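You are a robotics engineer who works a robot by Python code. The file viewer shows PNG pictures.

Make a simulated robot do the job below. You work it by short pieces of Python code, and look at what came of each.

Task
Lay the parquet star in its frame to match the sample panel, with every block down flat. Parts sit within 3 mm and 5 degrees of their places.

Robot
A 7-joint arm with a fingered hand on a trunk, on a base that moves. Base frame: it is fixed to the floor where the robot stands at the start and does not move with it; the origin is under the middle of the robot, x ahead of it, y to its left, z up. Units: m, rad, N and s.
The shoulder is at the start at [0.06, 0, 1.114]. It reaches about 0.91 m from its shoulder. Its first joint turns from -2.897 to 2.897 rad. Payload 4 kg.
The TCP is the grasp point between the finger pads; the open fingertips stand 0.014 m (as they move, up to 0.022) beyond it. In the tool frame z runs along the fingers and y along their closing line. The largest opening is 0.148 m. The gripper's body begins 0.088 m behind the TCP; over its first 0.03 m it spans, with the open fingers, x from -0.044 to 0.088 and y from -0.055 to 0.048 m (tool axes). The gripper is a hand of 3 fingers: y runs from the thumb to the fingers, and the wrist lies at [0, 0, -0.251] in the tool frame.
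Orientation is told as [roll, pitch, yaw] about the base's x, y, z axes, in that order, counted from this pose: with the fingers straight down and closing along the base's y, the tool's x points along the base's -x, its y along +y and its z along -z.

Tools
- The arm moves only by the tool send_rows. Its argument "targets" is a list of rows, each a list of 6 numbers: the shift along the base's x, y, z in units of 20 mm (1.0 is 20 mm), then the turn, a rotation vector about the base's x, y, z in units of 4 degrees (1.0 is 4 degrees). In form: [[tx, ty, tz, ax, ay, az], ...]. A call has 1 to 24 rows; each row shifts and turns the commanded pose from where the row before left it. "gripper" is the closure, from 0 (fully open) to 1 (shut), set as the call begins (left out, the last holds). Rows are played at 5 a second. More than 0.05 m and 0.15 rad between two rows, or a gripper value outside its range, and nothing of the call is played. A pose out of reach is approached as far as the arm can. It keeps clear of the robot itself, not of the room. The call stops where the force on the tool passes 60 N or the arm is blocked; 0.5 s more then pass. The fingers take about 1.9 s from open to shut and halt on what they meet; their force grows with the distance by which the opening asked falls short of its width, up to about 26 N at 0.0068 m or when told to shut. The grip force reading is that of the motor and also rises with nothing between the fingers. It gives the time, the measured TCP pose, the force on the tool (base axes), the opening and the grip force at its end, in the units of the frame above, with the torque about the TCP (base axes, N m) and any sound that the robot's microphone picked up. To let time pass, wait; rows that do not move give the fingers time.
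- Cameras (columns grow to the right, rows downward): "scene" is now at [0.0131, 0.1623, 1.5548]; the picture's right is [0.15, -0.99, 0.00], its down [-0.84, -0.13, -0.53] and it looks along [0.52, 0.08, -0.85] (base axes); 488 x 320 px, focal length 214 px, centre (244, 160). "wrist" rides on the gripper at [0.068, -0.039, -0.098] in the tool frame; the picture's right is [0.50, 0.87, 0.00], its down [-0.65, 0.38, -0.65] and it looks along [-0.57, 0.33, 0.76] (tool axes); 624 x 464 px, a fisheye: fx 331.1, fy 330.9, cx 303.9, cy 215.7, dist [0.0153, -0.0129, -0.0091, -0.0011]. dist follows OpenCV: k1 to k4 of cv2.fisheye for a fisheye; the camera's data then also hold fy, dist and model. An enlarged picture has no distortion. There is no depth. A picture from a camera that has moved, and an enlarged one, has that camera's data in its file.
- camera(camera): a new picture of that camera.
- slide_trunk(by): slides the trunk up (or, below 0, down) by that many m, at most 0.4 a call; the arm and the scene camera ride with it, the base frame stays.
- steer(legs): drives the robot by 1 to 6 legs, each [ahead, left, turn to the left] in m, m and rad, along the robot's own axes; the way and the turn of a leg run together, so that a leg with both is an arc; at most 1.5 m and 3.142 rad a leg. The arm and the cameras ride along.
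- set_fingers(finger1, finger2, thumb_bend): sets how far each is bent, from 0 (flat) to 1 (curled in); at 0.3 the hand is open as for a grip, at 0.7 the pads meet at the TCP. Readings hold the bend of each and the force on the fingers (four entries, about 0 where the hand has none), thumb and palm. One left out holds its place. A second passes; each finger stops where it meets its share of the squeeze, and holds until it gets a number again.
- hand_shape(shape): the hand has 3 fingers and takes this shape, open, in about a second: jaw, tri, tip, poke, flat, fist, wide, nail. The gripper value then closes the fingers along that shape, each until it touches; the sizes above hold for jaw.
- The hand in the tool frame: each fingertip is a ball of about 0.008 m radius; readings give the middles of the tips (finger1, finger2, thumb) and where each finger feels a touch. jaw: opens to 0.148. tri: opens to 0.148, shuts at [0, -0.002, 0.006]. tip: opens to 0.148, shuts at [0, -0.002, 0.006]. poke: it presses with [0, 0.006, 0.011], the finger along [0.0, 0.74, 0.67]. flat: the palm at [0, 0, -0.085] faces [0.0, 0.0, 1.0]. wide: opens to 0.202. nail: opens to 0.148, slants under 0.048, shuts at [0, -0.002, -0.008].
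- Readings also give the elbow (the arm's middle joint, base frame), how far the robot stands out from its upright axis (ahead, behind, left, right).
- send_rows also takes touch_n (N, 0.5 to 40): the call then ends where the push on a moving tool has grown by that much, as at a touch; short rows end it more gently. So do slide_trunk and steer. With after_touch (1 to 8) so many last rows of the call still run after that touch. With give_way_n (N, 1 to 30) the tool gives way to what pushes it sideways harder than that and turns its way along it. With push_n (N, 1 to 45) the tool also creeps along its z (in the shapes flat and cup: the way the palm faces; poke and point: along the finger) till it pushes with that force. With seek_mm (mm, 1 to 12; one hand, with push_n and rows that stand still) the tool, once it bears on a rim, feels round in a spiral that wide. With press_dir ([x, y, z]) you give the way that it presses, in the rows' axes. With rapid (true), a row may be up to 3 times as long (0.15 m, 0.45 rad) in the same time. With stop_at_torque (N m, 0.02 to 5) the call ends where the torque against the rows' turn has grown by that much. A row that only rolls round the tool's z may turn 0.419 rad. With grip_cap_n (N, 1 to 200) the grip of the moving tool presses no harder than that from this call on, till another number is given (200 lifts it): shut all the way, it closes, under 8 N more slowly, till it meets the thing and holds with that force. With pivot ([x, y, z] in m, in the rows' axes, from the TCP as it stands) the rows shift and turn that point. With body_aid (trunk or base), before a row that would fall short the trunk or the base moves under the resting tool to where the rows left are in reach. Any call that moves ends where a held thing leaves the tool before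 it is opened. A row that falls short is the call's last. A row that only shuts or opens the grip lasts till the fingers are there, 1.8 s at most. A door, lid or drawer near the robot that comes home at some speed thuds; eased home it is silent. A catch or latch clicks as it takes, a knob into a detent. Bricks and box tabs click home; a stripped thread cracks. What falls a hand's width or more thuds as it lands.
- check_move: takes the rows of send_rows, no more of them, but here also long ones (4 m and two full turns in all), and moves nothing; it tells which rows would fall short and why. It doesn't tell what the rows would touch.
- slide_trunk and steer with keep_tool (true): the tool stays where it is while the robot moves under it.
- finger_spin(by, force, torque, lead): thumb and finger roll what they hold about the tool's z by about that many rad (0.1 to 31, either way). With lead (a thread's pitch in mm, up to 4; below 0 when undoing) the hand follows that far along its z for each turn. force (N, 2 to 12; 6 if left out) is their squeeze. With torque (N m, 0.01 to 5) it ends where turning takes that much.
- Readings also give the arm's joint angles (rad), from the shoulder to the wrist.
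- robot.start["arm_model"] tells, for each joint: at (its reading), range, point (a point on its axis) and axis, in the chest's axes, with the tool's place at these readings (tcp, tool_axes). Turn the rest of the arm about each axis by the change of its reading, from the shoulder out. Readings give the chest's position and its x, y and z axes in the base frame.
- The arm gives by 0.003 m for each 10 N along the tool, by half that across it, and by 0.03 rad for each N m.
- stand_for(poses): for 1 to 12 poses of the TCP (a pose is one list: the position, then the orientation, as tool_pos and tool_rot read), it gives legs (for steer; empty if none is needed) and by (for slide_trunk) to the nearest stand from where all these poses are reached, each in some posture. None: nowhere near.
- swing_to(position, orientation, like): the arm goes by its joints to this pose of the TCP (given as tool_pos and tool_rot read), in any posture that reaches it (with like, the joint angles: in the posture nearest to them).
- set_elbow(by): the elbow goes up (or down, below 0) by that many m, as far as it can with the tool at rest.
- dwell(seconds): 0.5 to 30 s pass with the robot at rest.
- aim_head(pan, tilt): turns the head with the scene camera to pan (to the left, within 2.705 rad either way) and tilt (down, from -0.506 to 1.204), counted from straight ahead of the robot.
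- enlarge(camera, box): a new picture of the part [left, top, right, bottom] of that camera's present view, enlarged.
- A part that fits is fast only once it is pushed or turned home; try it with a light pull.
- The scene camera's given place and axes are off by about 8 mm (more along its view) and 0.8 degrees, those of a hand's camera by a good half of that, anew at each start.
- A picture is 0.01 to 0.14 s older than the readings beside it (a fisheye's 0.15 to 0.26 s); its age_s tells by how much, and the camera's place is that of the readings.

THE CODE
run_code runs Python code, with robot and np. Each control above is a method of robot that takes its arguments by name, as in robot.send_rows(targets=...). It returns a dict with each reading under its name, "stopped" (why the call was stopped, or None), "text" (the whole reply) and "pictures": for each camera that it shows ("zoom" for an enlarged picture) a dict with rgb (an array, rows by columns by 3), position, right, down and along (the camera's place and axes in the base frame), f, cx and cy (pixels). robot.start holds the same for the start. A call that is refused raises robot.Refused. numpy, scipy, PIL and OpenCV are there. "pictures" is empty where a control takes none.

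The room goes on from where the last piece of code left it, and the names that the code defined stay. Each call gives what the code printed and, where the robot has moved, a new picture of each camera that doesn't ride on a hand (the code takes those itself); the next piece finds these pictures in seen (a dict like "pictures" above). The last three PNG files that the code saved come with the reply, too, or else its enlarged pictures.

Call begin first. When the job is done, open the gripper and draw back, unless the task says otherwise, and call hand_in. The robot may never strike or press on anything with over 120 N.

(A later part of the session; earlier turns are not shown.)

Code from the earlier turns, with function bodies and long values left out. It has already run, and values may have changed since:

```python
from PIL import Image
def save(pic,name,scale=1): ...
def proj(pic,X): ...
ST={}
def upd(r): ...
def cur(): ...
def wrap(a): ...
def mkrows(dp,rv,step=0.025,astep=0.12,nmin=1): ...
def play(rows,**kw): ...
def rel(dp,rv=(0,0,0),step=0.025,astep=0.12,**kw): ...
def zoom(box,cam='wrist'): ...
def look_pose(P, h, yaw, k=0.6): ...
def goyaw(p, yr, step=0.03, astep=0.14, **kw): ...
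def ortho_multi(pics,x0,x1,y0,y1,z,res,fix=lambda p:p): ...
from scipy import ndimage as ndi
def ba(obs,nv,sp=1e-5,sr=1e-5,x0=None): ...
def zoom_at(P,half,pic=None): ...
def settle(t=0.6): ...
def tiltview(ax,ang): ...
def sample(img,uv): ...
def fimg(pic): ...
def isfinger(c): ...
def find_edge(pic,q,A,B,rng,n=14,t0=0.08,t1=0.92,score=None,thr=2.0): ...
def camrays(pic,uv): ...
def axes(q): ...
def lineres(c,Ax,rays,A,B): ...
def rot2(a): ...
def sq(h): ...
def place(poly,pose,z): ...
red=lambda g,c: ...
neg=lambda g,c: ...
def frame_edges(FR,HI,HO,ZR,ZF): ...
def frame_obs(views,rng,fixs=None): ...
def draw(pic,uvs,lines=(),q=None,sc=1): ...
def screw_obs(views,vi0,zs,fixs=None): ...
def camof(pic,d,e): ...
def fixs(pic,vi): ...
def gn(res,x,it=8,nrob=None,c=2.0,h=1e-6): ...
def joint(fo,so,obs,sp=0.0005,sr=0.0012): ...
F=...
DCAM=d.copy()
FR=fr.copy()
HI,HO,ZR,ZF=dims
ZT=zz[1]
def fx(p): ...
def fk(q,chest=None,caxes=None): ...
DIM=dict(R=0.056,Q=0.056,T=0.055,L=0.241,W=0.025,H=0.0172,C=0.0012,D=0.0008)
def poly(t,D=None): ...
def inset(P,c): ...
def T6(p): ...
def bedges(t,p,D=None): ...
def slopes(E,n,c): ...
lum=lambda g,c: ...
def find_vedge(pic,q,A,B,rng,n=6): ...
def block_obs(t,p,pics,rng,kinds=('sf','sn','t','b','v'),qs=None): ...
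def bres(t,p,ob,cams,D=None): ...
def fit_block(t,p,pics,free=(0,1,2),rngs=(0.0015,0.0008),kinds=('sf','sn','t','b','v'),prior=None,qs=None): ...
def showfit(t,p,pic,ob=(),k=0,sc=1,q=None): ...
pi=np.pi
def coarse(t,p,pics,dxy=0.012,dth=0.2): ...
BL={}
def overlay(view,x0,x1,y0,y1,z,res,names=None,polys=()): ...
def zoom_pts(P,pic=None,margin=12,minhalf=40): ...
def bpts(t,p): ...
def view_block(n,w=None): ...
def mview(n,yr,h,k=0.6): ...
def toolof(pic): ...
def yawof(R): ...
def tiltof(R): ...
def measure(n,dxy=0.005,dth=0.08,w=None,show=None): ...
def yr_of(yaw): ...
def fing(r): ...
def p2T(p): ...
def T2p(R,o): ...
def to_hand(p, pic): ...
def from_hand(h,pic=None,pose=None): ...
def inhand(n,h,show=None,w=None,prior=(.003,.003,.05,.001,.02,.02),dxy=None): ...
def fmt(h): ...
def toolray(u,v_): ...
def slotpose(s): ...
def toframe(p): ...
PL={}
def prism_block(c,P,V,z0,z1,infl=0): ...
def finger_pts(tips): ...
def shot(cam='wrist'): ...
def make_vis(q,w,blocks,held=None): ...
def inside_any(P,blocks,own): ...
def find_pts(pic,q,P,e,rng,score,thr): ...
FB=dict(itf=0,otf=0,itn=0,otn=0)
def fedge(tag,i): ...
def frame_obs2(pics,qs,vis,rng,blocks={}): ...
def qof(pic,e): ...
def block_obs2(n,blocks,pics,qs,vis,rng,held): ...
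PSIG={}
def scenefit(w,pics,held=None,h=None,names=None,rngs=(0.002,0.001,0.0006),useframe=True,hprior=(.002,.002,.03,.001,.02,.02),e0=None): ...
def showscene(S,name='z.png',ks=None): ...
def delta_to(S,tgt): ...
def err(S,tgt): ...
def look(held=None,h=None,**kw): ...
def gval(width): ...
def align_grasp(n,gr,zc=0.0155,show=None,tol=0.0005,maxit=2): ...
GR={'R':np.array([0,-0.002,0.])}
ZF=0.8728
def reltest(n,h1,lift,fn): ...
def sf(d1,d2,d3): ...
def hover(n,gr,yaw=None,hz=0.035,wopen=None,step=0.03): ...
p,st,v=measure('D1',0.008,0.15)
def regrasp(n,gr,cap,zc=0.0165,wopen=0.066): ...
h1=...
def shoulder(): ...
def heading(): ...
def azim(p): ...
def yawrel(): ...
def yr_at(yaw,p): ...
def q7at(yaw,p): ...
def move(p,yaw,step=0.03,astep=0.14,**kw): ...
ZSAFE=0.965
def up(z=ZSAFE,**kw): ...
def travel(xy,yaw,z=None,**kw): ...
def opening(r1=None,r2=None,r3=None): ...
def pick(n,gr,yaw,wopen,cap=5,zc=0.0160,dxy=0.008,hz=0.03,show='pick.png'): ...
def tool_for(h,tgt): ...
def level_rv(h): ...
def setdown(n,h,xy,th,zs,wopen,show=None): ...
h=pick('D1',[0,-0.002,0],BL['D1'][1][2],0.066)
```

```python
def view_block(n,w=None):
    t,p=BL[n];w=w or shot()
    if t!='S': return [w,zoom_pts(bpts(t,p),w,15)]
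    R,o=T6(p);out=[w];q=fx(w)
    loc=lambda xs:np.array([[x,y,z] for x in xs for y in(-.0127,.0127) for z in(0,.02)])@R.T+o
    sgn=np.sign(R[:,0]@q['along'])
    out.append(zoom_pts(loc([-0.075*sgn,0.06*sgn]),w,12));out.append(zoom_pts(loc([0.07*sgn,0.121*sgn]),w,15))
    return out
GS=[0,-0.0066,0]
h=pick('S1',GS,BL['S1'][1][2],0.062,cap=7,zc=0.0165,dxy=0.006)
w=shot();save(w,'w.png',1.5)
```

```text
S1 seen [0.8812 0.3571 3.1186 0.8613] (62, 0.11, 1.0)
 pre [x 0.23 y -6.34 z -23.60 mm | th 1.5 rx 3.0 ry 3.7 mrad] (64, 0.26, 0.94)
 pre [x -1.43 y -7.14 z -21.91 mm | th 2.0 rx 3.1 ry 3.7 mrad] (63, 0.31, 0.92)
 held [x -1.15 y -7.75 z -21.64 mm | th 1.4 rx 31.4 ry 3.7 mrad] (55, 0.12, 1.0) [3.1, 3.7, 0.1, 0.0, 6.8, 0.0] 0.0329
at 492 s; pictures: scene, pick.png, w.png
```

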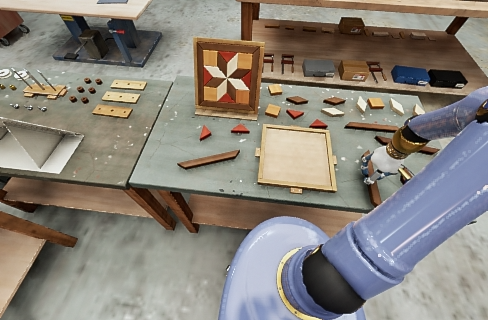

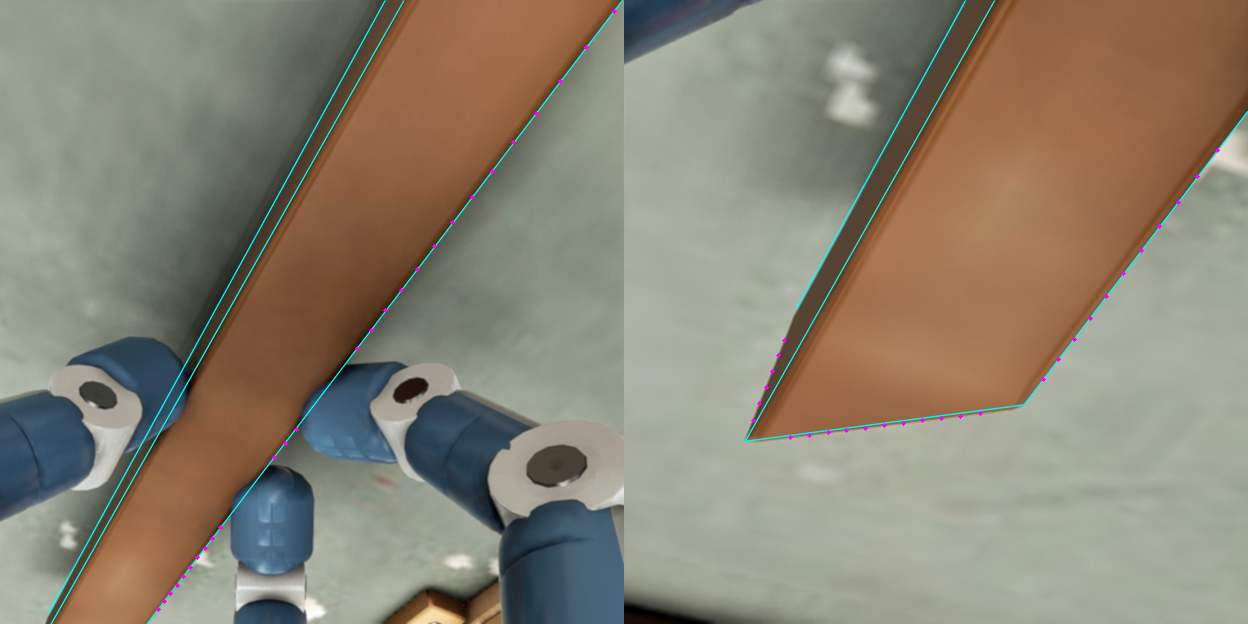

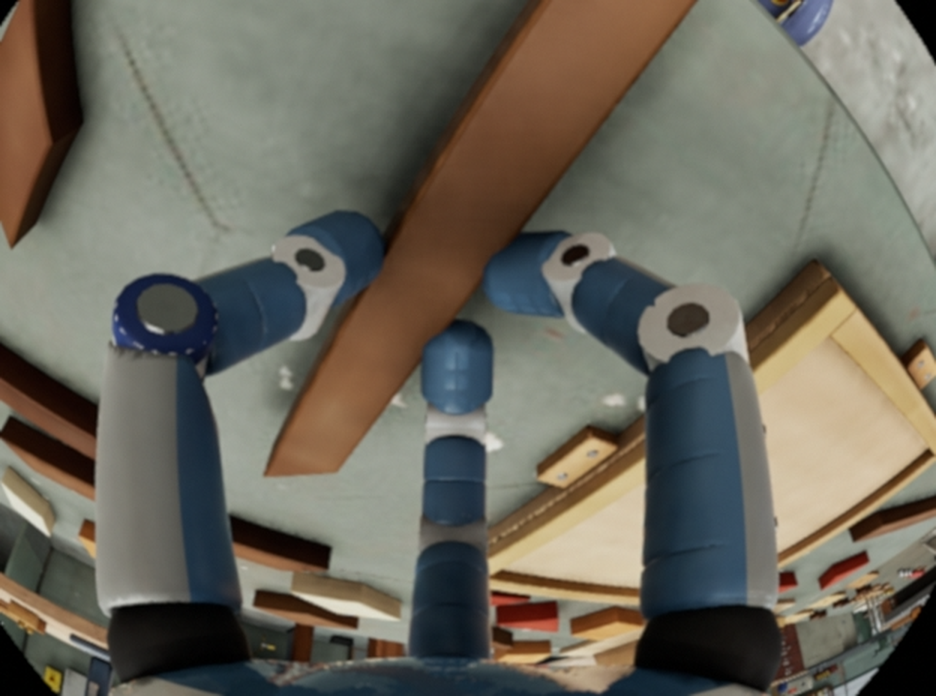

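```python
import inspect
def block_obs(t,p,pics,rng,kinds=('sf','sn','t','b','v'),qs=None):
    E=bedges(t,p);n=len(poly(t));out=[]
    for k,pic in enumerate(pics):
        q=fx(pic) if qs is None else qs[k];sl=slopes(E,n,q['position'])
        for i in range(n):
            L=np.linalg.norm(E['b',i][0]-E['b',i][1]);m=int(np.clip(L/0.003,8,60));t0=min(0.12,0.006/L);s=sl[i];todo=[]
            if s>1.25: todo.append(('t',None))
            elif s>0.0: todo.append(('sf',None))
            elif s<-0.1:
                todo.append(('sn',lum))
                if s<-0.14: todo.append(('b',None))
            for nm,sc in todo:
                if nm not in kinds: continue
                uv=find_edge(pic,q,*E[nm,i],min(rng,abs(s)*0.009) if s<0 else rng,n=m,t0=t0,t1=1-t0,score=sc,thr=3)
                if len(uv)>=3: out.append((k,nm,i,uv,camrays(pic,uv)))
            if 'v' in kinds and sl[i]*sl[i-1]<0 and min(abs(sl[i]),abs(sl[i-1]))>0.1:
                uv=find_vedge(pic,q,*E['v',i],rng)
                if len(uv)>=3: out.append((k,'v',i,uv,camrays(pic,uv)))
    return out
def block_obs2(n,blocks,pics,qs,vis,rng,held):
    t,p=blocks[n];E=bedges(t,p);m_=len(poly(t));c=qs[0]['position'];sl=slopes(E,m_,c);out=[]
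    others={k:v for k,v in blocks.items() if k!=held}
    for i in range(m_):
        A,B=E['sf',i];L=np.linalg.norm(B-A);e=(B-A)/L;nin=np.cross([0,0,1.],e);m=int(np.clip(L/0.003,8,60));t0=min(0.12,0.006/L);ts=np.linspace(t0,1-t0,m);s=sl[i]
        adj=inside_any(A+ts[:,None]*(B-A)-nin*0.003,others,n) if n!=held else np.zeros(m,bool)
        todo=[]
        if s>1.25: todo.append(('t',None,~adj))
        elif s>0.0: todo+=[('sf',None,~adj),('sf',lum,adj&(s<0.75))]
        elif s<-0.1:
            todo.append(('sn',lum,~adj|adj&(s>-0.75)))
            if s<(-0.14 if n==held else -0.3): todo.append(('b',None,~adj))
        for nm,sc,mask in todo:
            if mask.sum()<3: continue
            A_,B_=E[nm,i];P=(A_+ts[:,None]*(B_-A_))[mask];ok=vis(P+[0,0,0.0002],n)
            if not adj[mask].any(): ok&=vis(P-nin*0.001+[0,0,0.0002],n)
            ok&=vis(P+nin*0.001,n) if nm!='b' else vis(P+[0,0,0.002],n)
            for k,(pic,q) in enumerate(zip(pics,qs)):
                uv0,zz=proj(q,P);inn=ok&(zz>0.02)&(uv0>14).all(1)&(uv0<610).all(1)
                if inn.sum()<3: continue
                uv=find_pts(pic,q,P[inn],e,min(rng,abs(s)*0.009) if s<0 else rng,sc,3);ok&=~inn
                if len(uv)>=3: out.append((k,nm,i,uv,camrays(pic,uv)))
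        if sl[i]*sl[i-1]<0 and min(abs(sl[i]),abs(sl[i-1]))>0.1 and (n==held or n not in PL):
            A_,B_=E['v',i]
            if vis(A_+np.array([[.25],[.85]])*(B_-A_),n).all():
                for k,(pic,q) in enumerate(zip(pics,qs)):
                    uv=find_vedge(pic,q,A_,B_,rng)
                    if len(uv)>=3: out.append((k,'v',i,uv,camrays(pic,uv)));break
    return out
def look(held=None,h=None,extra=None,**kw):
    settle(0.5);w=shot();pics=[]
    if held and BL[held][0]=='S':
        R,o=T6(from_hand(h,w));sg=np.sign(R[:,0]@w['along']);extra=np.array([[x*sg,y,z] for x in(0.075,0.135) for y in(-.025,.025) for z in(0,.02)])@R.T+o
    if extra is not None: pics.append(zoom_pts(extra,w,10))
    pics+=[zoom([180,50,430,300]),zoom([70,0,320,330]),zoom([290,0,540,330])]
    return scenefit(w,pics,held,h,**kw)
def showscene(S,name='z.png',ks=None):
    ims=[]
    for k,pic in enumerate(S['pics']):
        if ks is not None and k not in ks: continue
        q=qof(pic,S['e']);L=[]
        for n,(t,p) in S['blocks'].items():
            if n in S['OB']: E=bedges(t,p);L+=[E[o[1],o[2]] for o in S['OB'][n] if o[0]==k and n==S['held']]
        ims.append(draw(pic,[o[3] for n in S['OB'] for o in S['OB'][n] if o[0]==k]+[o[3] for o in S['fo'] if o[0]==k],L,q))
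    Image.fromarray(np.hstack(ims) if len(ims)!=4 else np.vstack([np.hstack(ims[:2]),np.hstack(ims[2:])])).save(name)
def target(slot,out=0.0,z=0.0,lat=0.0):
    p=slotpose(slot);u=p[:2]-FR[:2];u/=np.linalg.norm(u);p[:2]+=u*out+np.array([-u[1],u[0]])*lat;p[3]+=z;return p
def report(S,tgt): print(err(S,tgt),fmt(S['h']),S.get('q'),S['hq'],'sd',(S['sd'][:3]*1e3).round(2) if 'sd' in S else None)
tgt=target('S1',-0.0006,0.0135)
txy,yaw=tool_for(h,tgt);travel(txy,yaw,tgt[3]-h[3]+0.004)
S=look('S1',h);report(S,tgt)
for i in range(2):
    rel(*delta_to(S,tgt),step=0.003);S=look('S1',S['h']);report(S,tgt)
showscene(S)
```

```text
dx -0.73 dy 1.32 dz 4.06 | th 3.7 rx -35.6 ry 3.1 [x -0.75 y -7.56 z -22.23 mm | th 0.4 rx 32.4 ry -1.5 mrad] (83, 0.25) (134, 0.1) sd [0.28 0.48 0.22]
dx -0.28 dy -0.63 dz 0.22 | th -5.9 rx -1.6 ry 6.7 [x -0.61 y -7.42 z -22.41 mm | th -0.4 rx 37.4 ry -2.9 mrad] (60, 0.28) (96, 0.15) sd [0.31 0.51 0.23]
dx -0.35 dy 0.70 dz -1.23 | th 4.8 rx -4.6 ry -2.3 [x -0.42 y -7.40 z -22.46 mm | th -0.4 rx 38.6 ry -2.5 mrad] (53, 0.24) (96, 0.14) sd [0.52 0.59 0.35]
at 500 s; pictures: scene, z.png
```

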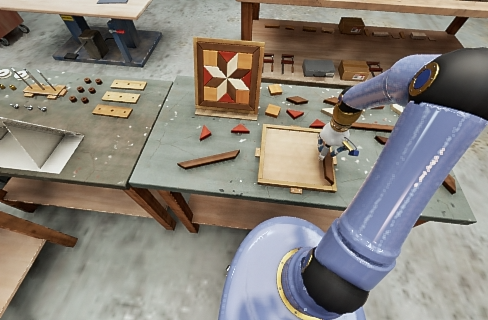

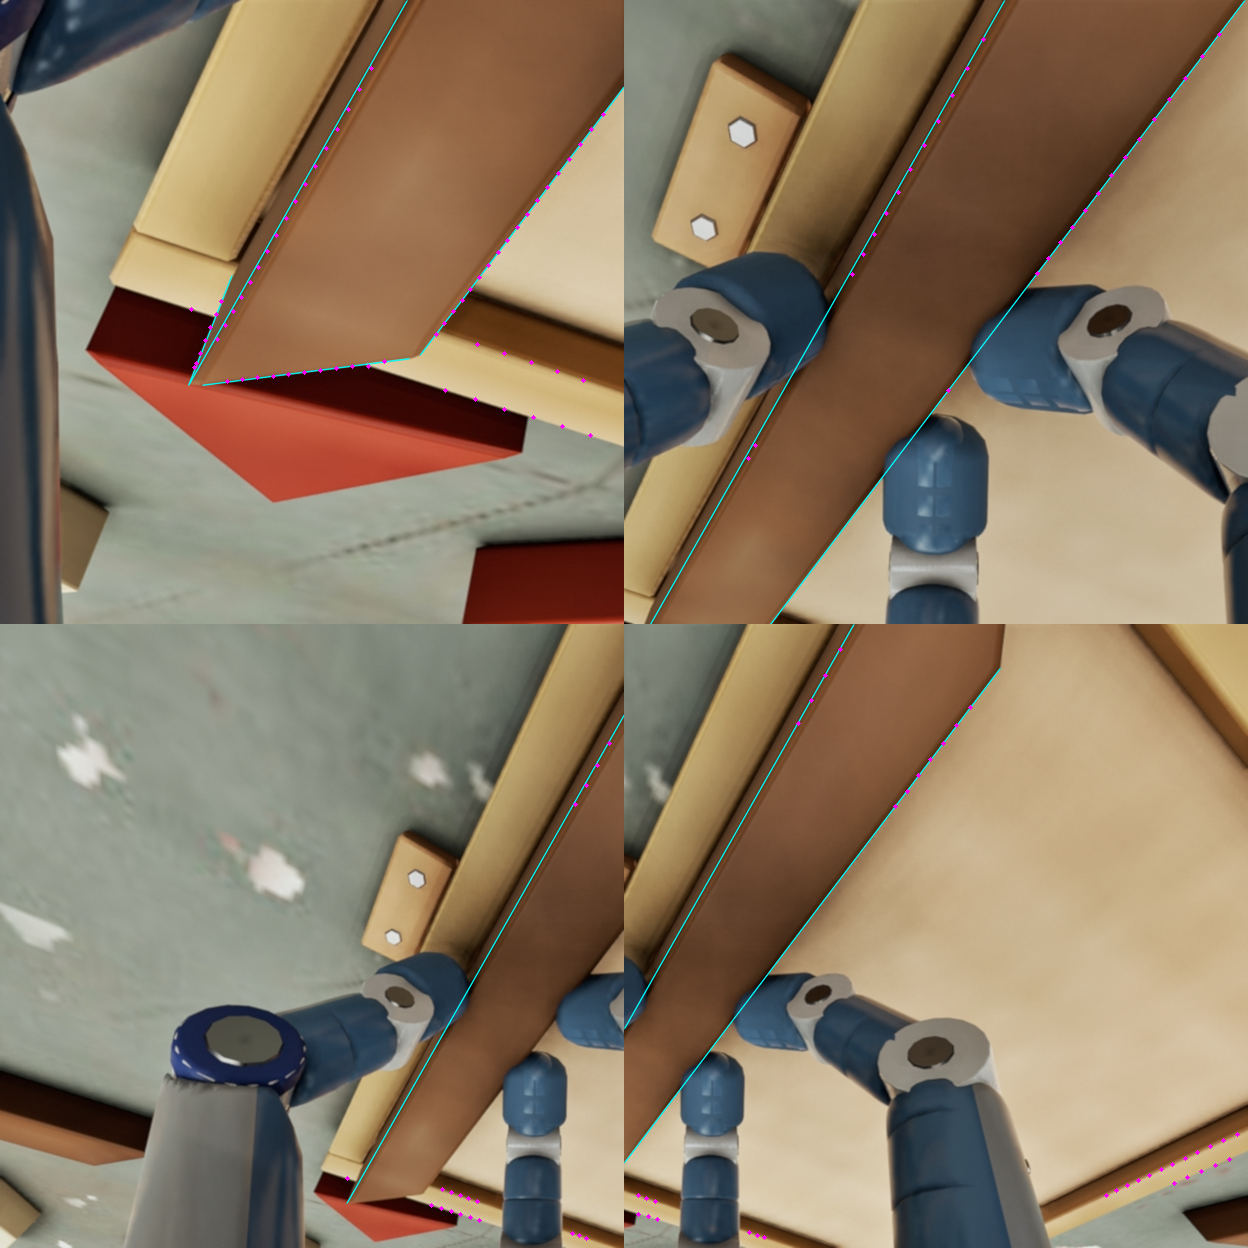

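```python
SCR=(F[:8]-FR[:2])@rot2(-FR[2]).T;DZS=0.87061-ZR;print(SCR.round(4))
def screws_world(): return place(SCR,FR,ZR+DZS)
def screw_obs2(pics,qs,vis):
    out=[]
    for j,c in enumerate(screws_world()):
        if not vis(c+np.array([[a*.004,b*.004,0] for a in(-1,1) for b in(-1,1)])).all(): continue
        for k,(pic,q) in enumerate(zip(pics,qs)):
            half=0.0055;res=0.0001
            uv,zz=proj(q,[[c[0]+a*half,c[1]+b*half,c[2]] for a in(-1,1) for b in(-1,1)])
            if not((uv>2).all() and (uv<622).all() and (zz>0.02).all()) or np.ptp(uv,axis=0).min()<18: continue
            o=ortho_multi([pic],c[0]-half,c[0]+half,c[1]-half,c[1]+half,c[2],res,lambda p:q).astype(float)
            m=(o[...,2]>0.85*o[...,0])&(o[...,2]>0.86*o[...,2].max())&(o[...,2]>100);lab,n=ndi.label(m)
            if n==0: continue
            ar=ndi.sum(m,lab,range(1,n+1));jj_=np.argmax(ar)+1;ii,jj=np.nonzero(lab==jj_);a=ar[jj_-1]*0.01
            ev=np.linalg.eigvalsh(np.cov(ii,jj)) if len(ii)>3 else [0,1]
            if 10.5<a<17 and ev[0]/ev[1]>0.75 and min(ii.min(),jj.min())>0 and max(ii.max(),jj.max())<109:
                u=proj(q,np.array([c[0]+half-ii.mean()*res,c[1]+half-jj.mean()*res,c[2]]))[0][None]
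                for ax in('sx','sy'): out.append((k,ax,j,u,np.repeat(camrays(pic,u),9,0)))
                break
    return out
def fedge(tag,i):
    if tag in('sx','sy'):
        c=screws_world()[i];return c,c+([0.01,0,0] if tag=='sx' else [0,0.01,0])
    V=place(sq((HI if tag[0]=='i' else HO)+FB[tag]),FR,ZR);return V[i],V[(i+1)%4]
def frame_obs2(pics,qs,vis,rng,blocks={}):
    out=screw_obs2(pics,qs,vis);c=qs[0]['position']
    for i in range(4):
        for tag in FB:
            A,B=fedge(tag,i);e=(B-A)/np.linalg.norm(B-A);nin=np.cross([0,0,1.],e);s=(c-A)@nin/(c[2]-A[2])
            ts=np.linspace(0.02,0.98,64);P=A+ts[:,None]*(B-A)
            if tag=='itf':
                if s<0.15: continue
                sc=neg
            elif tag=='otf':
                if s<-0.01: continue
                sc=lambda g,c:g[...,0]-0.7*g[...,2];P=P[abs(ts-0.5)>0.09]
            elif tag=='otn':
                if s>-0.15: continue
                sc=lum;P=P[abs(ts-0.5)>0.09]
            else:
                if s>0.0: continue
                sc=lambda g,c:g[...,2]-0.9*g[...,0]
            m=vis(P,'frame')&vis(P+nin*0.0015,'frame')&vis(P-nin*0.001,'frame')
            if tag=='itn': m&=~inside_any(P+nin*0.004,blocks,None)
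            for k,(pic,q) in enumerate(zip(pics,qs)):
                uv0,zz=proj(q,P);inn=m&(zz>0.02)&(uv0>14).all(1)&(uv0<610).all(1)
                if inn.sum()<3: continue
                uv=find_pts(pic,q,P[inn],e,rng,sc,1.5 if tag=='itn' else 3);m&=~inn
                if len(uv)>=3: out.append((k,tag,i,uv,camrays(pic,uv)))
    return out
zt=zoom([340,0,520,90]);S=scenefit(S['w'],[zt]+S['pics'],'S1',S['h']);report(S,tgt);showscene(S,ks=(0,1,2,3));print([(o[1],o[2],len(o[3])) for o in S['fo']]);print([(o[1],o[2],len(o[3])) for o in S['OB']['S1']])
sc=shot('scene');z=zoom([290,110,380,200],'scene');save(z,'z3.png',2)
```

```text
[[ 0.1473 -0.0109]
 [ 0.1473  0.011 ]
 [ 0.0111  0.1472]
 [-0.011   0.1472]
 [-0.147   0.011 ]
 [-0.147  -0.011 ]
 [-0.0108 -0.1472]
 [ 0.0112 -0.1472]]
dx 0.51 dy 1.07 dz -0.54 | th 5.5 rx -2.2 ry -4.2 [x -0.43 y -7.49 z -22.27 mm | th 0.4 rx 37.4 ry -0.5 mrad] (96, 0.16) (95, 0.13) sd [0.18 0.16 0.2 ]
[('sx', 2, 1), ('sy', 2, 1), ('sx', 3, 1), ('sy', 3, 1), ('itf', 0, 7), ('otf', 1, 4), ('otf', 1, 10), ('itf', 2, 8), ('otf', 2, 10), ('itf', 3, 15), ('otf', 3, 6)]
[('t', 0, 11), ('v', 0, 6), ('sf', 1, 17), ('sf', 1, 18), ('sf', 1, 5), ('sn', 3, 7), ('sn', 3, 18), ('sn', 3, 13)]
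at 500 s; pictures: z.png, z3.png
```

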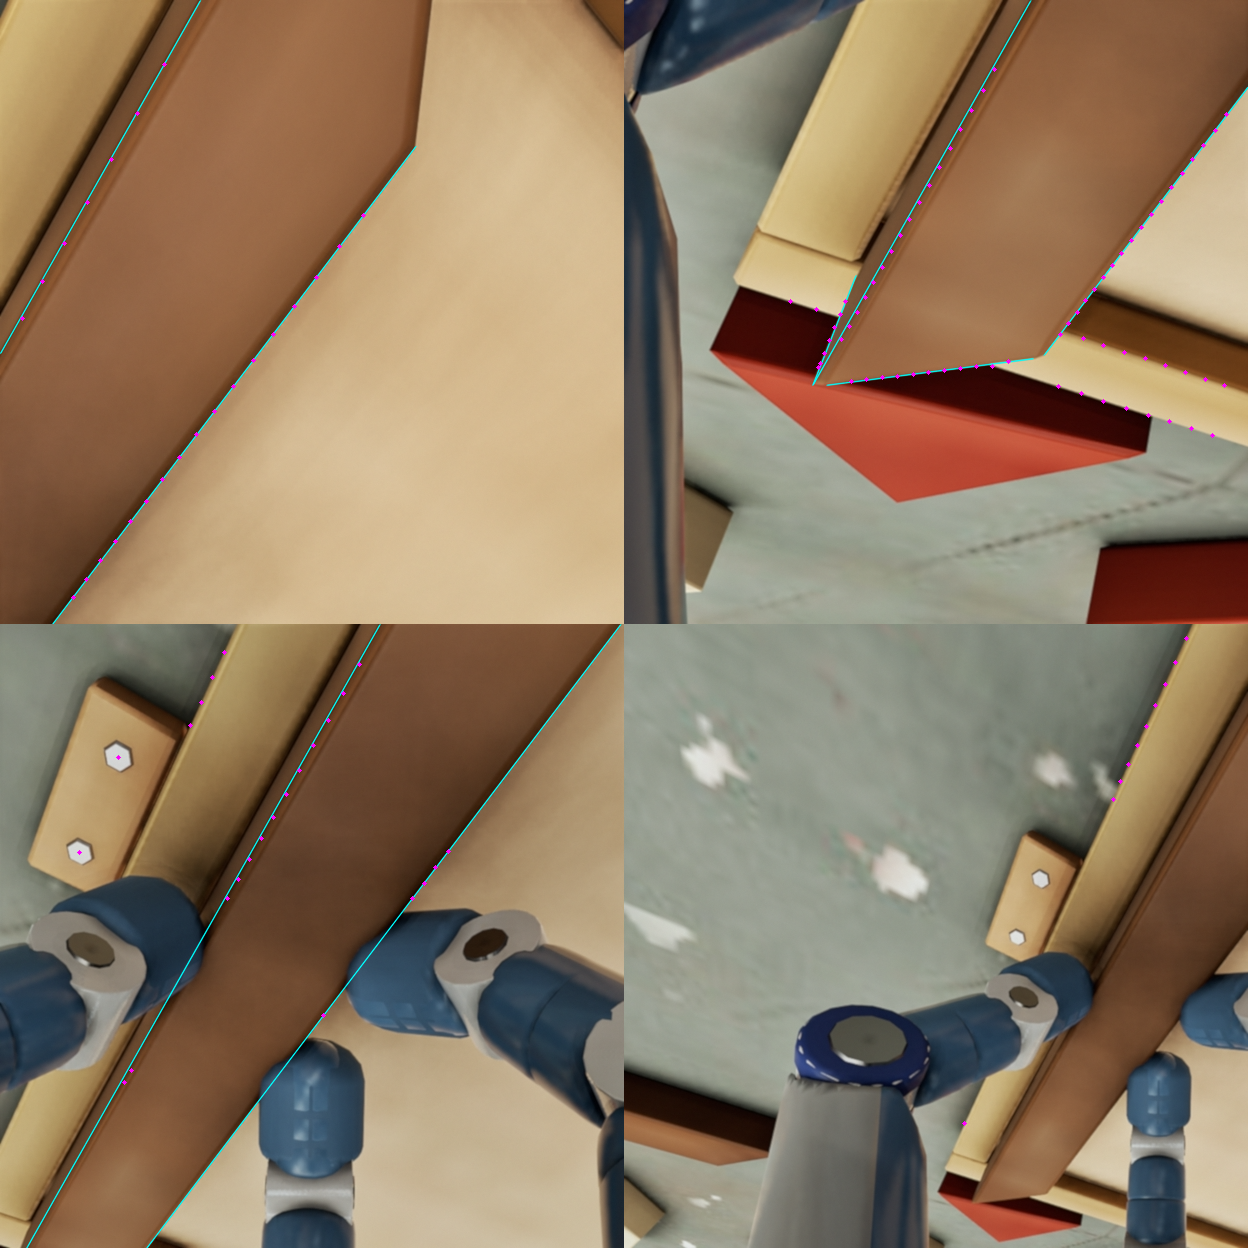

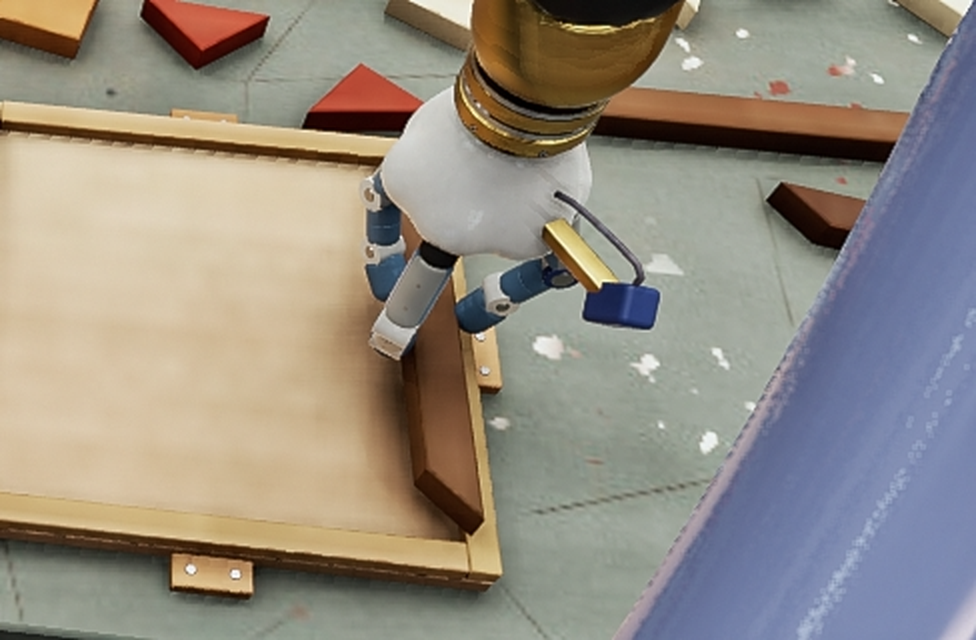

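```python
def block_obs2(n,blocks,pics,qs,vis,rng,held):
    t,p=blocks[n];E=bedges(t,p);m_=len(poly(t));c=qs[0]['position'];sl=slopes(E,m_,c);out=[]
    others={k:v for k,v in blocks.items() if k!=held}
    for i in range(m_):
        A,B=E['sf',i];L=np.linalg.norm(B-A);e=(B-A)/L;nin=np.cross([0,0,1.],e);m=int(np.clip(L/0.003,14,60));t0=min(0.1,0.006/L);ts=np.linspace(t0,1-t0,m)
        Ab,Bb=E['b',i];nf=np.cross(A-Ab,e);nf/=np.linalg.norm(nf);s=(c-A)@nf/(c[2]-A[2])
        adj=inside_any(A+ts[:,None]*(B-A)-nin*0.003,others,n) if n!=held else np.zeros(m,bool)
        todo=[]
        if s>1.25: todo.append(('t',None,~adj))
        elif s>0.0: todo+=[('sf',None,~adj),('sf',lum,adj&(s<0.75))]
        else:
            if s<-0.1: todo.append(('sn',lum,~adj|adj&(s>-0.75)))
            else: todo.append(('sf',lum,adj))
            if n==held or s<-0.3: todo.append(('b',None,~adj))
        for nm,sc,mask in todo:
            if mask.sum()<3: continue
            A_,B_=E[nm,i];P=(A_+ts[:,None]*(B_-A_))[mask];ok=vis(P+[0,0,0.0002],n)
            if not adj[mask].any(): ok&=vis(P-nin*0.001+[0,0,0.0002],n)
            ok&=vis(P+nin*0.001,n) if nm!='b' else vis(P+[0,0,0.002],n)
            for k,(pic,q) in enumerate(zip(pics,qs)):
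                uv0,zz=proj(q,P);inn=ok&(zz>0.02)&(uv0>14).all(1)&(uv0<610).all(1)
                if inn.sum()<3: continue
                uv=find_pts(pic,q,P[inn],e,min(rng,abs(s)*0.009) if nm=='sn' else rng,sc,3);ok&=~inn
                if len(uv)>=3: out.append((k,nm,i,uv,camrays(pic,uv)))
        if sl[i]*sl[i-1]<0 and min(abs(sl[i]),abs(sl[i-1]))>0.1 and (n==held or n not in PL):
            A_,B_=E['v',i]
            if vis(A_+np.array([[.25],[.85]])*(B_-A_),n).all():
                for k,(pic,q) in enumerate(zip(pics,qs)):
                    uv=find_vedge(pic,q,A_,B_,rng)
                    if len(uv)>=3: out.append((k,'v',i,uv,camrays(pic,uv)));break
    return out
def look(held=None,h=None,extra=None,**kw):
    settle(0.5);w=shot();pics=[]
    if held and BL[held][0]=='S':
        R,o=T6(from_hand(h,w));sg=np.sign(R[:,0]@w['along']);extra=np.array([[x*sg,y,z] for x in(0.075,0.135) for y in(-.025,.025) for z in(0,.02)])@R.T+o
        pics.append(zoom([340,0,520,90]))
    if extra is not None: pics.append(zoom_pts(extra,w,10))
    pics+=[zoom([180,50,430,300]),zoom([70,0,320,330]),zoom([290,0,540,330])]
    return scenefit(w,pics,held,h,**kw)
tgt=target('S1',-0.0015,0.0125)
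S=scenefit(S['w'],S['pics'],'S1',S['h']);report(S,tgt);print([(o[1],o[2],len(o[3])) for o in S['OB']['S1']])
def servo(S,tgt,n=3,tol=0.0004,atol=0.005,ttol=0.008,gain=0.85,ztol=0.001):
    for i in range(n):
        p=S['p'];e=p-tgt;e[2]=wrap(e[2])
        if np.hypot(e[0],e[1])<tol and abs(e[2])<atol and np.abs(e[4:]).max()<ttol and abs(e[3])<ztol: break
        t2=tgt.copy()
        if np.abs(e[4:]).max()<ttol: t2[4:]=p[4:]
        if abs(e[2])<atol*0.7: t2[2]=p[2]
        dp,rv=delta_to(S,t2);g=gain if np.linalg.norm(dp)<0.003 else 1
        rel(dp*g,rv*g,step=0.004);S=look(S['held'],S['h']);report(S,tgt)
    return S
S=servo(S,tgt)
```

```text
dx 0.44 dy 2.21 dz 0.54 | th 5.7 rx 11.0 ry -5.8 [x -0.34 y -7.73 z -22.20 mm | th 0.5 rx 24.2 ry 0.9 mrad] (96, 0.17) (140, 0.35) sd [0.18 0.16 0.2 ]
[('t', 0, 13), ('v', 0, 6), ('sf', 1, 17), ('sf', 1, 18), ('sf', 1, 5), ('sf', 2, 3), ('sn', 3, 7), ('sn', 3, 18), ('sn', 3, 13), ('b', 3, 7), ('b', 3, 16), ('b', 3, 13), ('b', 3, 4)]
dx 0.17 dy 0.35 dz 0.48 | th 3.2 rx -3.7 ry -6.3 [x -0.34 y -7.59 z -22.24 mm | th 0.8 rx 31.5 ry 0.3 mrad] (92, 0.14) (140, 0.15) sd [0.19 0.16 0.2 ]
at 501 s; pictures: scene, 843_zoom.png, 844_zoom.png, 845_zoom.png
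```

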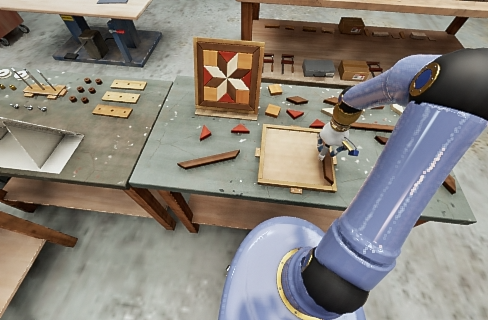

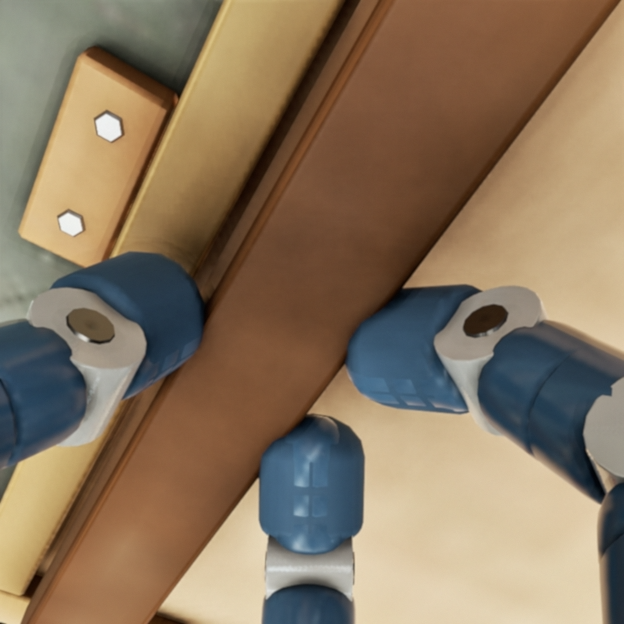

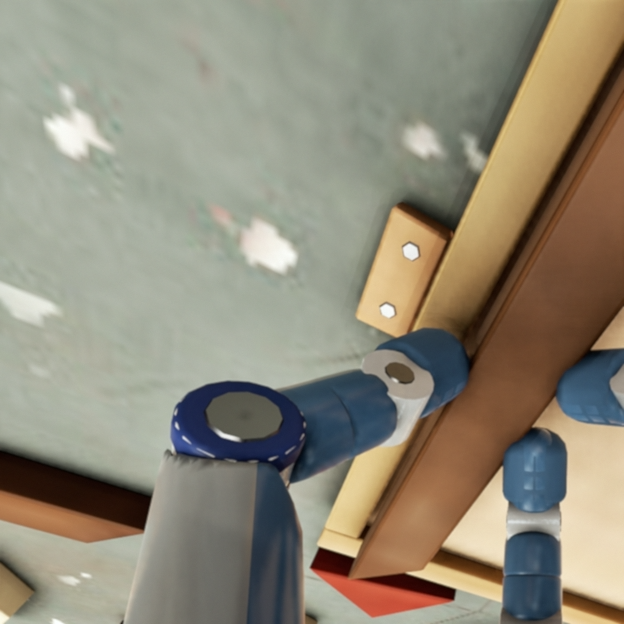

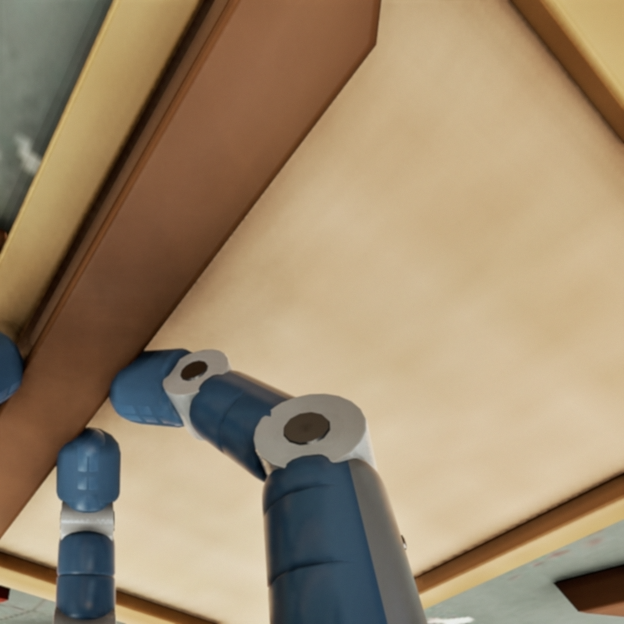

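```python
r=rel([0,0,-0.0135],step=0.001,touch_n=1.5);fing(r)
S=look('S1',S['h']);report(S,target('S1'));showscene(S,ks=(0,1,2,3))
```

```text
STOP stopped in row 14: the force on the tool changed by as much as was asked; the commanded pose now lies on the row's line, as far along as the tool got
{'tool_pos': [0.8063, 0.1973, 0.8957], 'tool_rot': [-0.027, 0.005, 3.126], 'force': [0.0, 0.0, 0.7], 'gripper_width': 0.0329, 'grip_force': 7.2, 'bend': [0.66, 0.67, 0.59], 'finger forces': [3.0, 3.9, 0.0, 0.0, 8.3, 0.0], 'fingertips': [[0.0146, 0.0101, 0.0042], [-0.0119, 0.0101, 0.0041], [0.0002, -0.0267, 0.0066]], 'touch': [[0.0137, 0.0045, 0.0039], [-0.0116, 0.0041, 0.004], [0.0005, -0.0218, 0.0069]]}
dx -0.58 dy -1.27 dz 1.56 | th 14.3 rx -7.7 ry -3.8 [x -0.12 y -7.90 z -21.69 mm | th 9.5 rx 34.2 ry -0.8 mrad] (90, 0.2) (119, 0.21) sd [0.21 0.16 0.26]
at 505 s; pictures: scene, z.png
```

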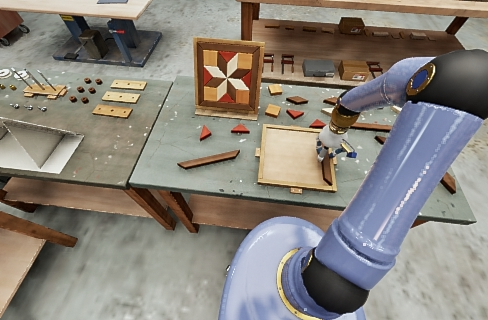

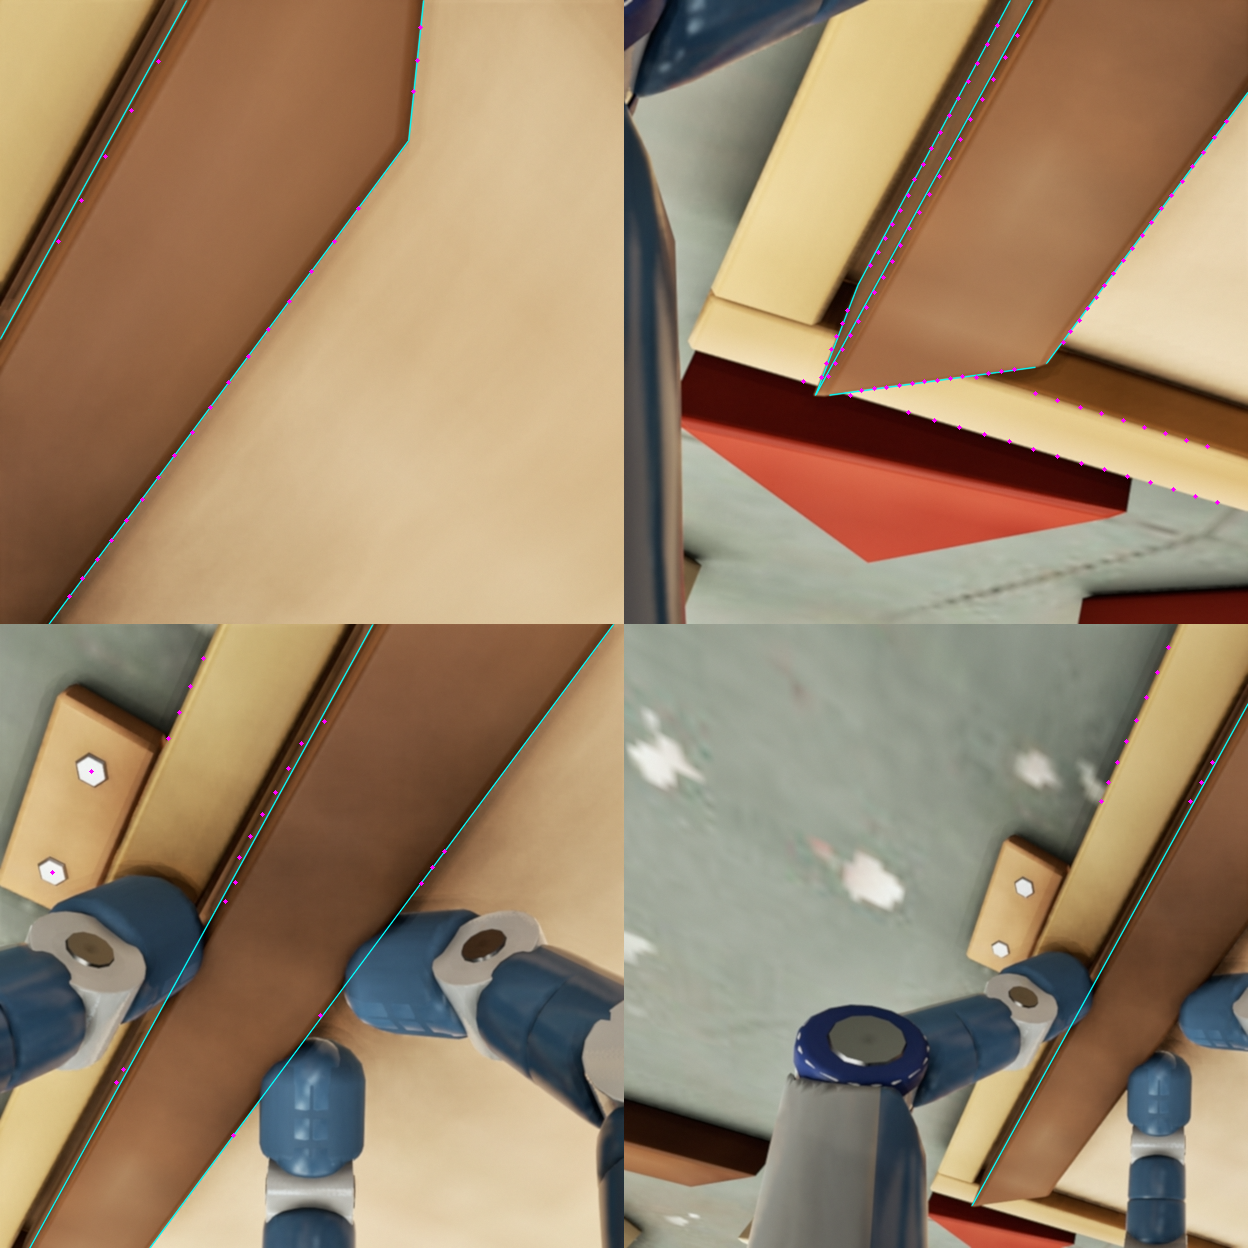

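```python
def commit(S,names=None,sig=0.0003):
    for n in S['act']:
        if names is None or n in names: BL[n][1]=S['blocks'][n][1].copy();PSIG[n]=sig
def status(names=None):
    for n in (names or PL):
        s=slotpose(PL[n]);p=BL[n][1];u=s[:2]-FR[:2];u/=np.linalg.norm(u);d=p[:2]-s[:2];per={'R':pi,'Q':pi/2}.get(BL[n][0],2*pi)
        print('%s@%s out %.2f lat %.2f mm  turn %.1f mrad'%(n,PL[n],d@u*1e3,d@[-u[1],u[0]]*1e3,((p[2]-s[2]+per/2)%per-per/2)*1e3))
def laid(n,slot,p,sig=0.002):
    PL[n]=slot;BL[n][1]=np.r_[p[:3],ZF,0,0];PSIG[n]=sig
def refresh(names=None,sig=None,rngs=(0.003,0.0015,0.0008,0.0006),show='z.png',**kw):
    if sig:
        for n in names: PSIG[n]=sig
    S=look(rngs=rngs,**kw);commit(S)
    if show: showscene(S,show)
    return S
def strip_finish(n,slot,S,thumb_out=True):
    tp,tR=S['tool'];play([[0]*6]*4,gripper=gval(0.088));laid(n,slot,S['p']);s=slotpose(slot);u=s[:2]-FR[:2];u/=np.linalg.norm(u)
    dyaw=wrap(s[2]-yawof(tR));rel([0,0,ZF+0.0135+0.006-tp[2]],tiltof(tR)+[0,0,dyaw],step=0.002,touch_n=3)
    r=rel(np.r_[u*0.021,0],step=0.0015,touch_n=2.0);print(' push',r['finger forces'],r['force'])
    rel(np.r_[-u*0.004,0],step=0.002);rel([0,0,0.03],step=0.006)
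    BL[n][1][:3]=target(slot,0.0005)[:3]
    S2=refresh([n],0.0015);status();return S2
S=strip_finish('S1','S1',S)
```

```text
STOP stopped in row 14: the force on the tool changed by as much as was asked; the commanded pose now lies on the row's line, as far along as the tool got
 push [0.8, 1.0, 0.0, 0.0, 0.0, 0.0] [-0.2, -2.7, 0.0]
S1@S1 out 0.18 lat 1.56 mm  turn -0.1 mrad
at 514 s; pictures: scene, z.png
```

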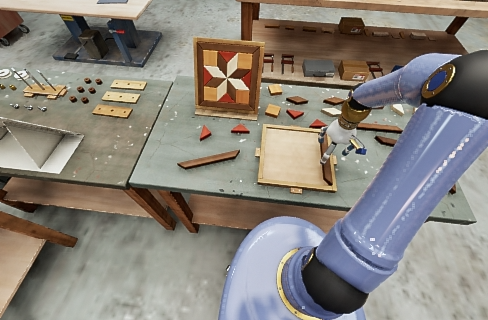

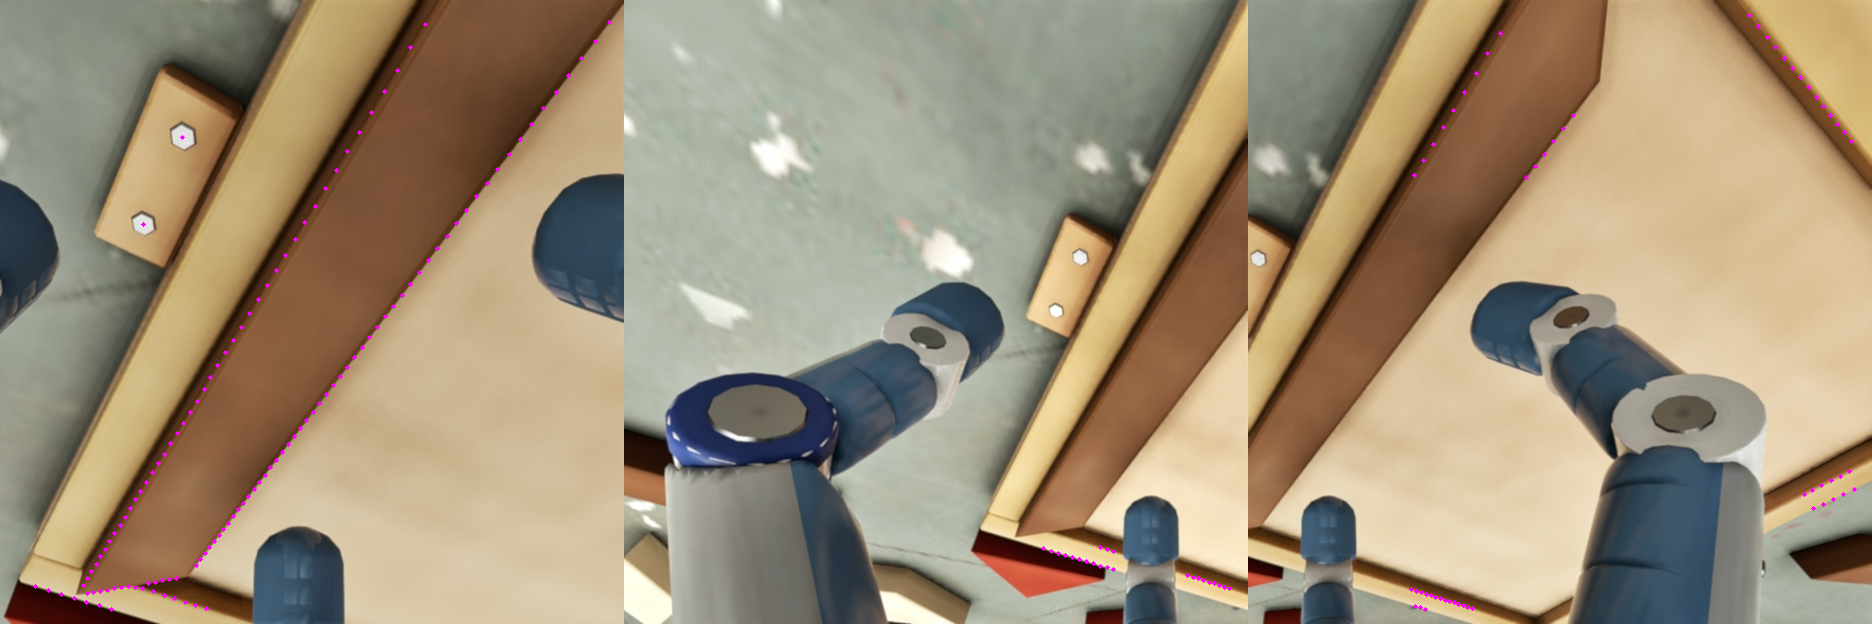

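```python
def survey(P,h,yaw,k=0.7,**kw):
    t,R=look_pose(P,h,yaw,k);up();move(t,yaw);return look(rngs=(0.003,0.0015,0.0008,0.0006),**kw)
PSIG['S1']=0.003
Sa=S;Sb=survey((0.807,0.207),0.14,pi/3,0.7);Sc=survey((0.807,0.207),0.14,4*pi/3,0.7)
def multi(SS,names,zfree=True,dimkeys=()):
    nv=len(SS)
    def unpack(x):
        D=dict(DIM);D.update(zip(dimkeys,x[1:1+len(dimkeys)]));o=1+len(dimkeys)
        return x[0],D,x[o:o+6*nv].reshape(nv,6),x[o+6*nv:].reshape(-1,3)
    def res(x,cnt=False):
        z,D,Ev,Pb=unpack(x);out=[]
        for S_,e in zip(SS,Ev):
            cam=camof(S_['w'],DCAM,e)
            out+=[lineres(*cam,rays,*fedge(tag,i))/0.0005 for k,tag,i,uv,rays in S_['fo']]
            for n,pb in zip(names,Pb):
                if n in S_['OB']: out.append(bres(BL[n][0],np.r_[pb,z,0,0],S_['OB'][n],[cam]*8,D)/2)
        out=np.concatenate(out)
        if cnt: return len(out)
        return np.r_[out,Ev[:,:3].ravel()/0.0007,Ev[:,3:].ravel()/0.0012,(z-ZF)/(0.002 if zfree else 1e-6),((Pb-np.array([BL[n][1][:3] for n in names]))/[.005,.005,.2]).ravel()]
    x0=np.r_[ZF,[DIM[k] for k in dimkeys],np.concatenate([S_['e'] for S_ in SS]),np.concatenate([BL[n][1][:3] for n in names])]
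    x,cov=gn(res,x0,3,res(x0,True),c=1.0);z,D,Ev,Pb=unpack(x)
    print('z',round(z,5),{k:round(D[k],5) for k in dimkeys},(np.sqrt(np.diag(cov))[:1+len(dimkeys)]*1e3).round(2),np.median(abs(res(x))).round(2))
    return z,D,Pb
z_,D_,Pb=multi([Sa,Sb,Sc],['S1'],True,('L','W'));BL['S1'][1][:3]=Pb[0];status();showscene(Sb,'z.png');showscene(Sc,'z2.png')
```

```text
Traceback (most recent call last):
  File "code55", line 5, in <module>
    Sa=S;Sb=survey((0.807,0.207),0.14,pi/3,0.7);Sc=survey((0.807,0.207),0.14,4*pi/3,0.7)
                                                   ~~~~~~^^^^^^^^^^^^^^^^^^^^^^^^^^^^^^^
  File "code55", line 3, in survey
    t,R=look_pose(P,h,yaw,k);up();move(t,yaw);return look(rngs=(0.003,0.0015,0.0008,0.0006),**kw)
                                  ~~~~^^^^^^^
  File "code48", line 11, in move
    assert abs(q7at(yaw,p))<2.93,('wrist',q7at(yaw,p))
           ^^^^^^^^^^^^^^^^^^^^^
AssertionError: ('wrist', np.float64(-3.0579129793170328))
at 520 s; pictures: scene, 871_zoom.png, 872_zoom.png, 873_zoom.png
```

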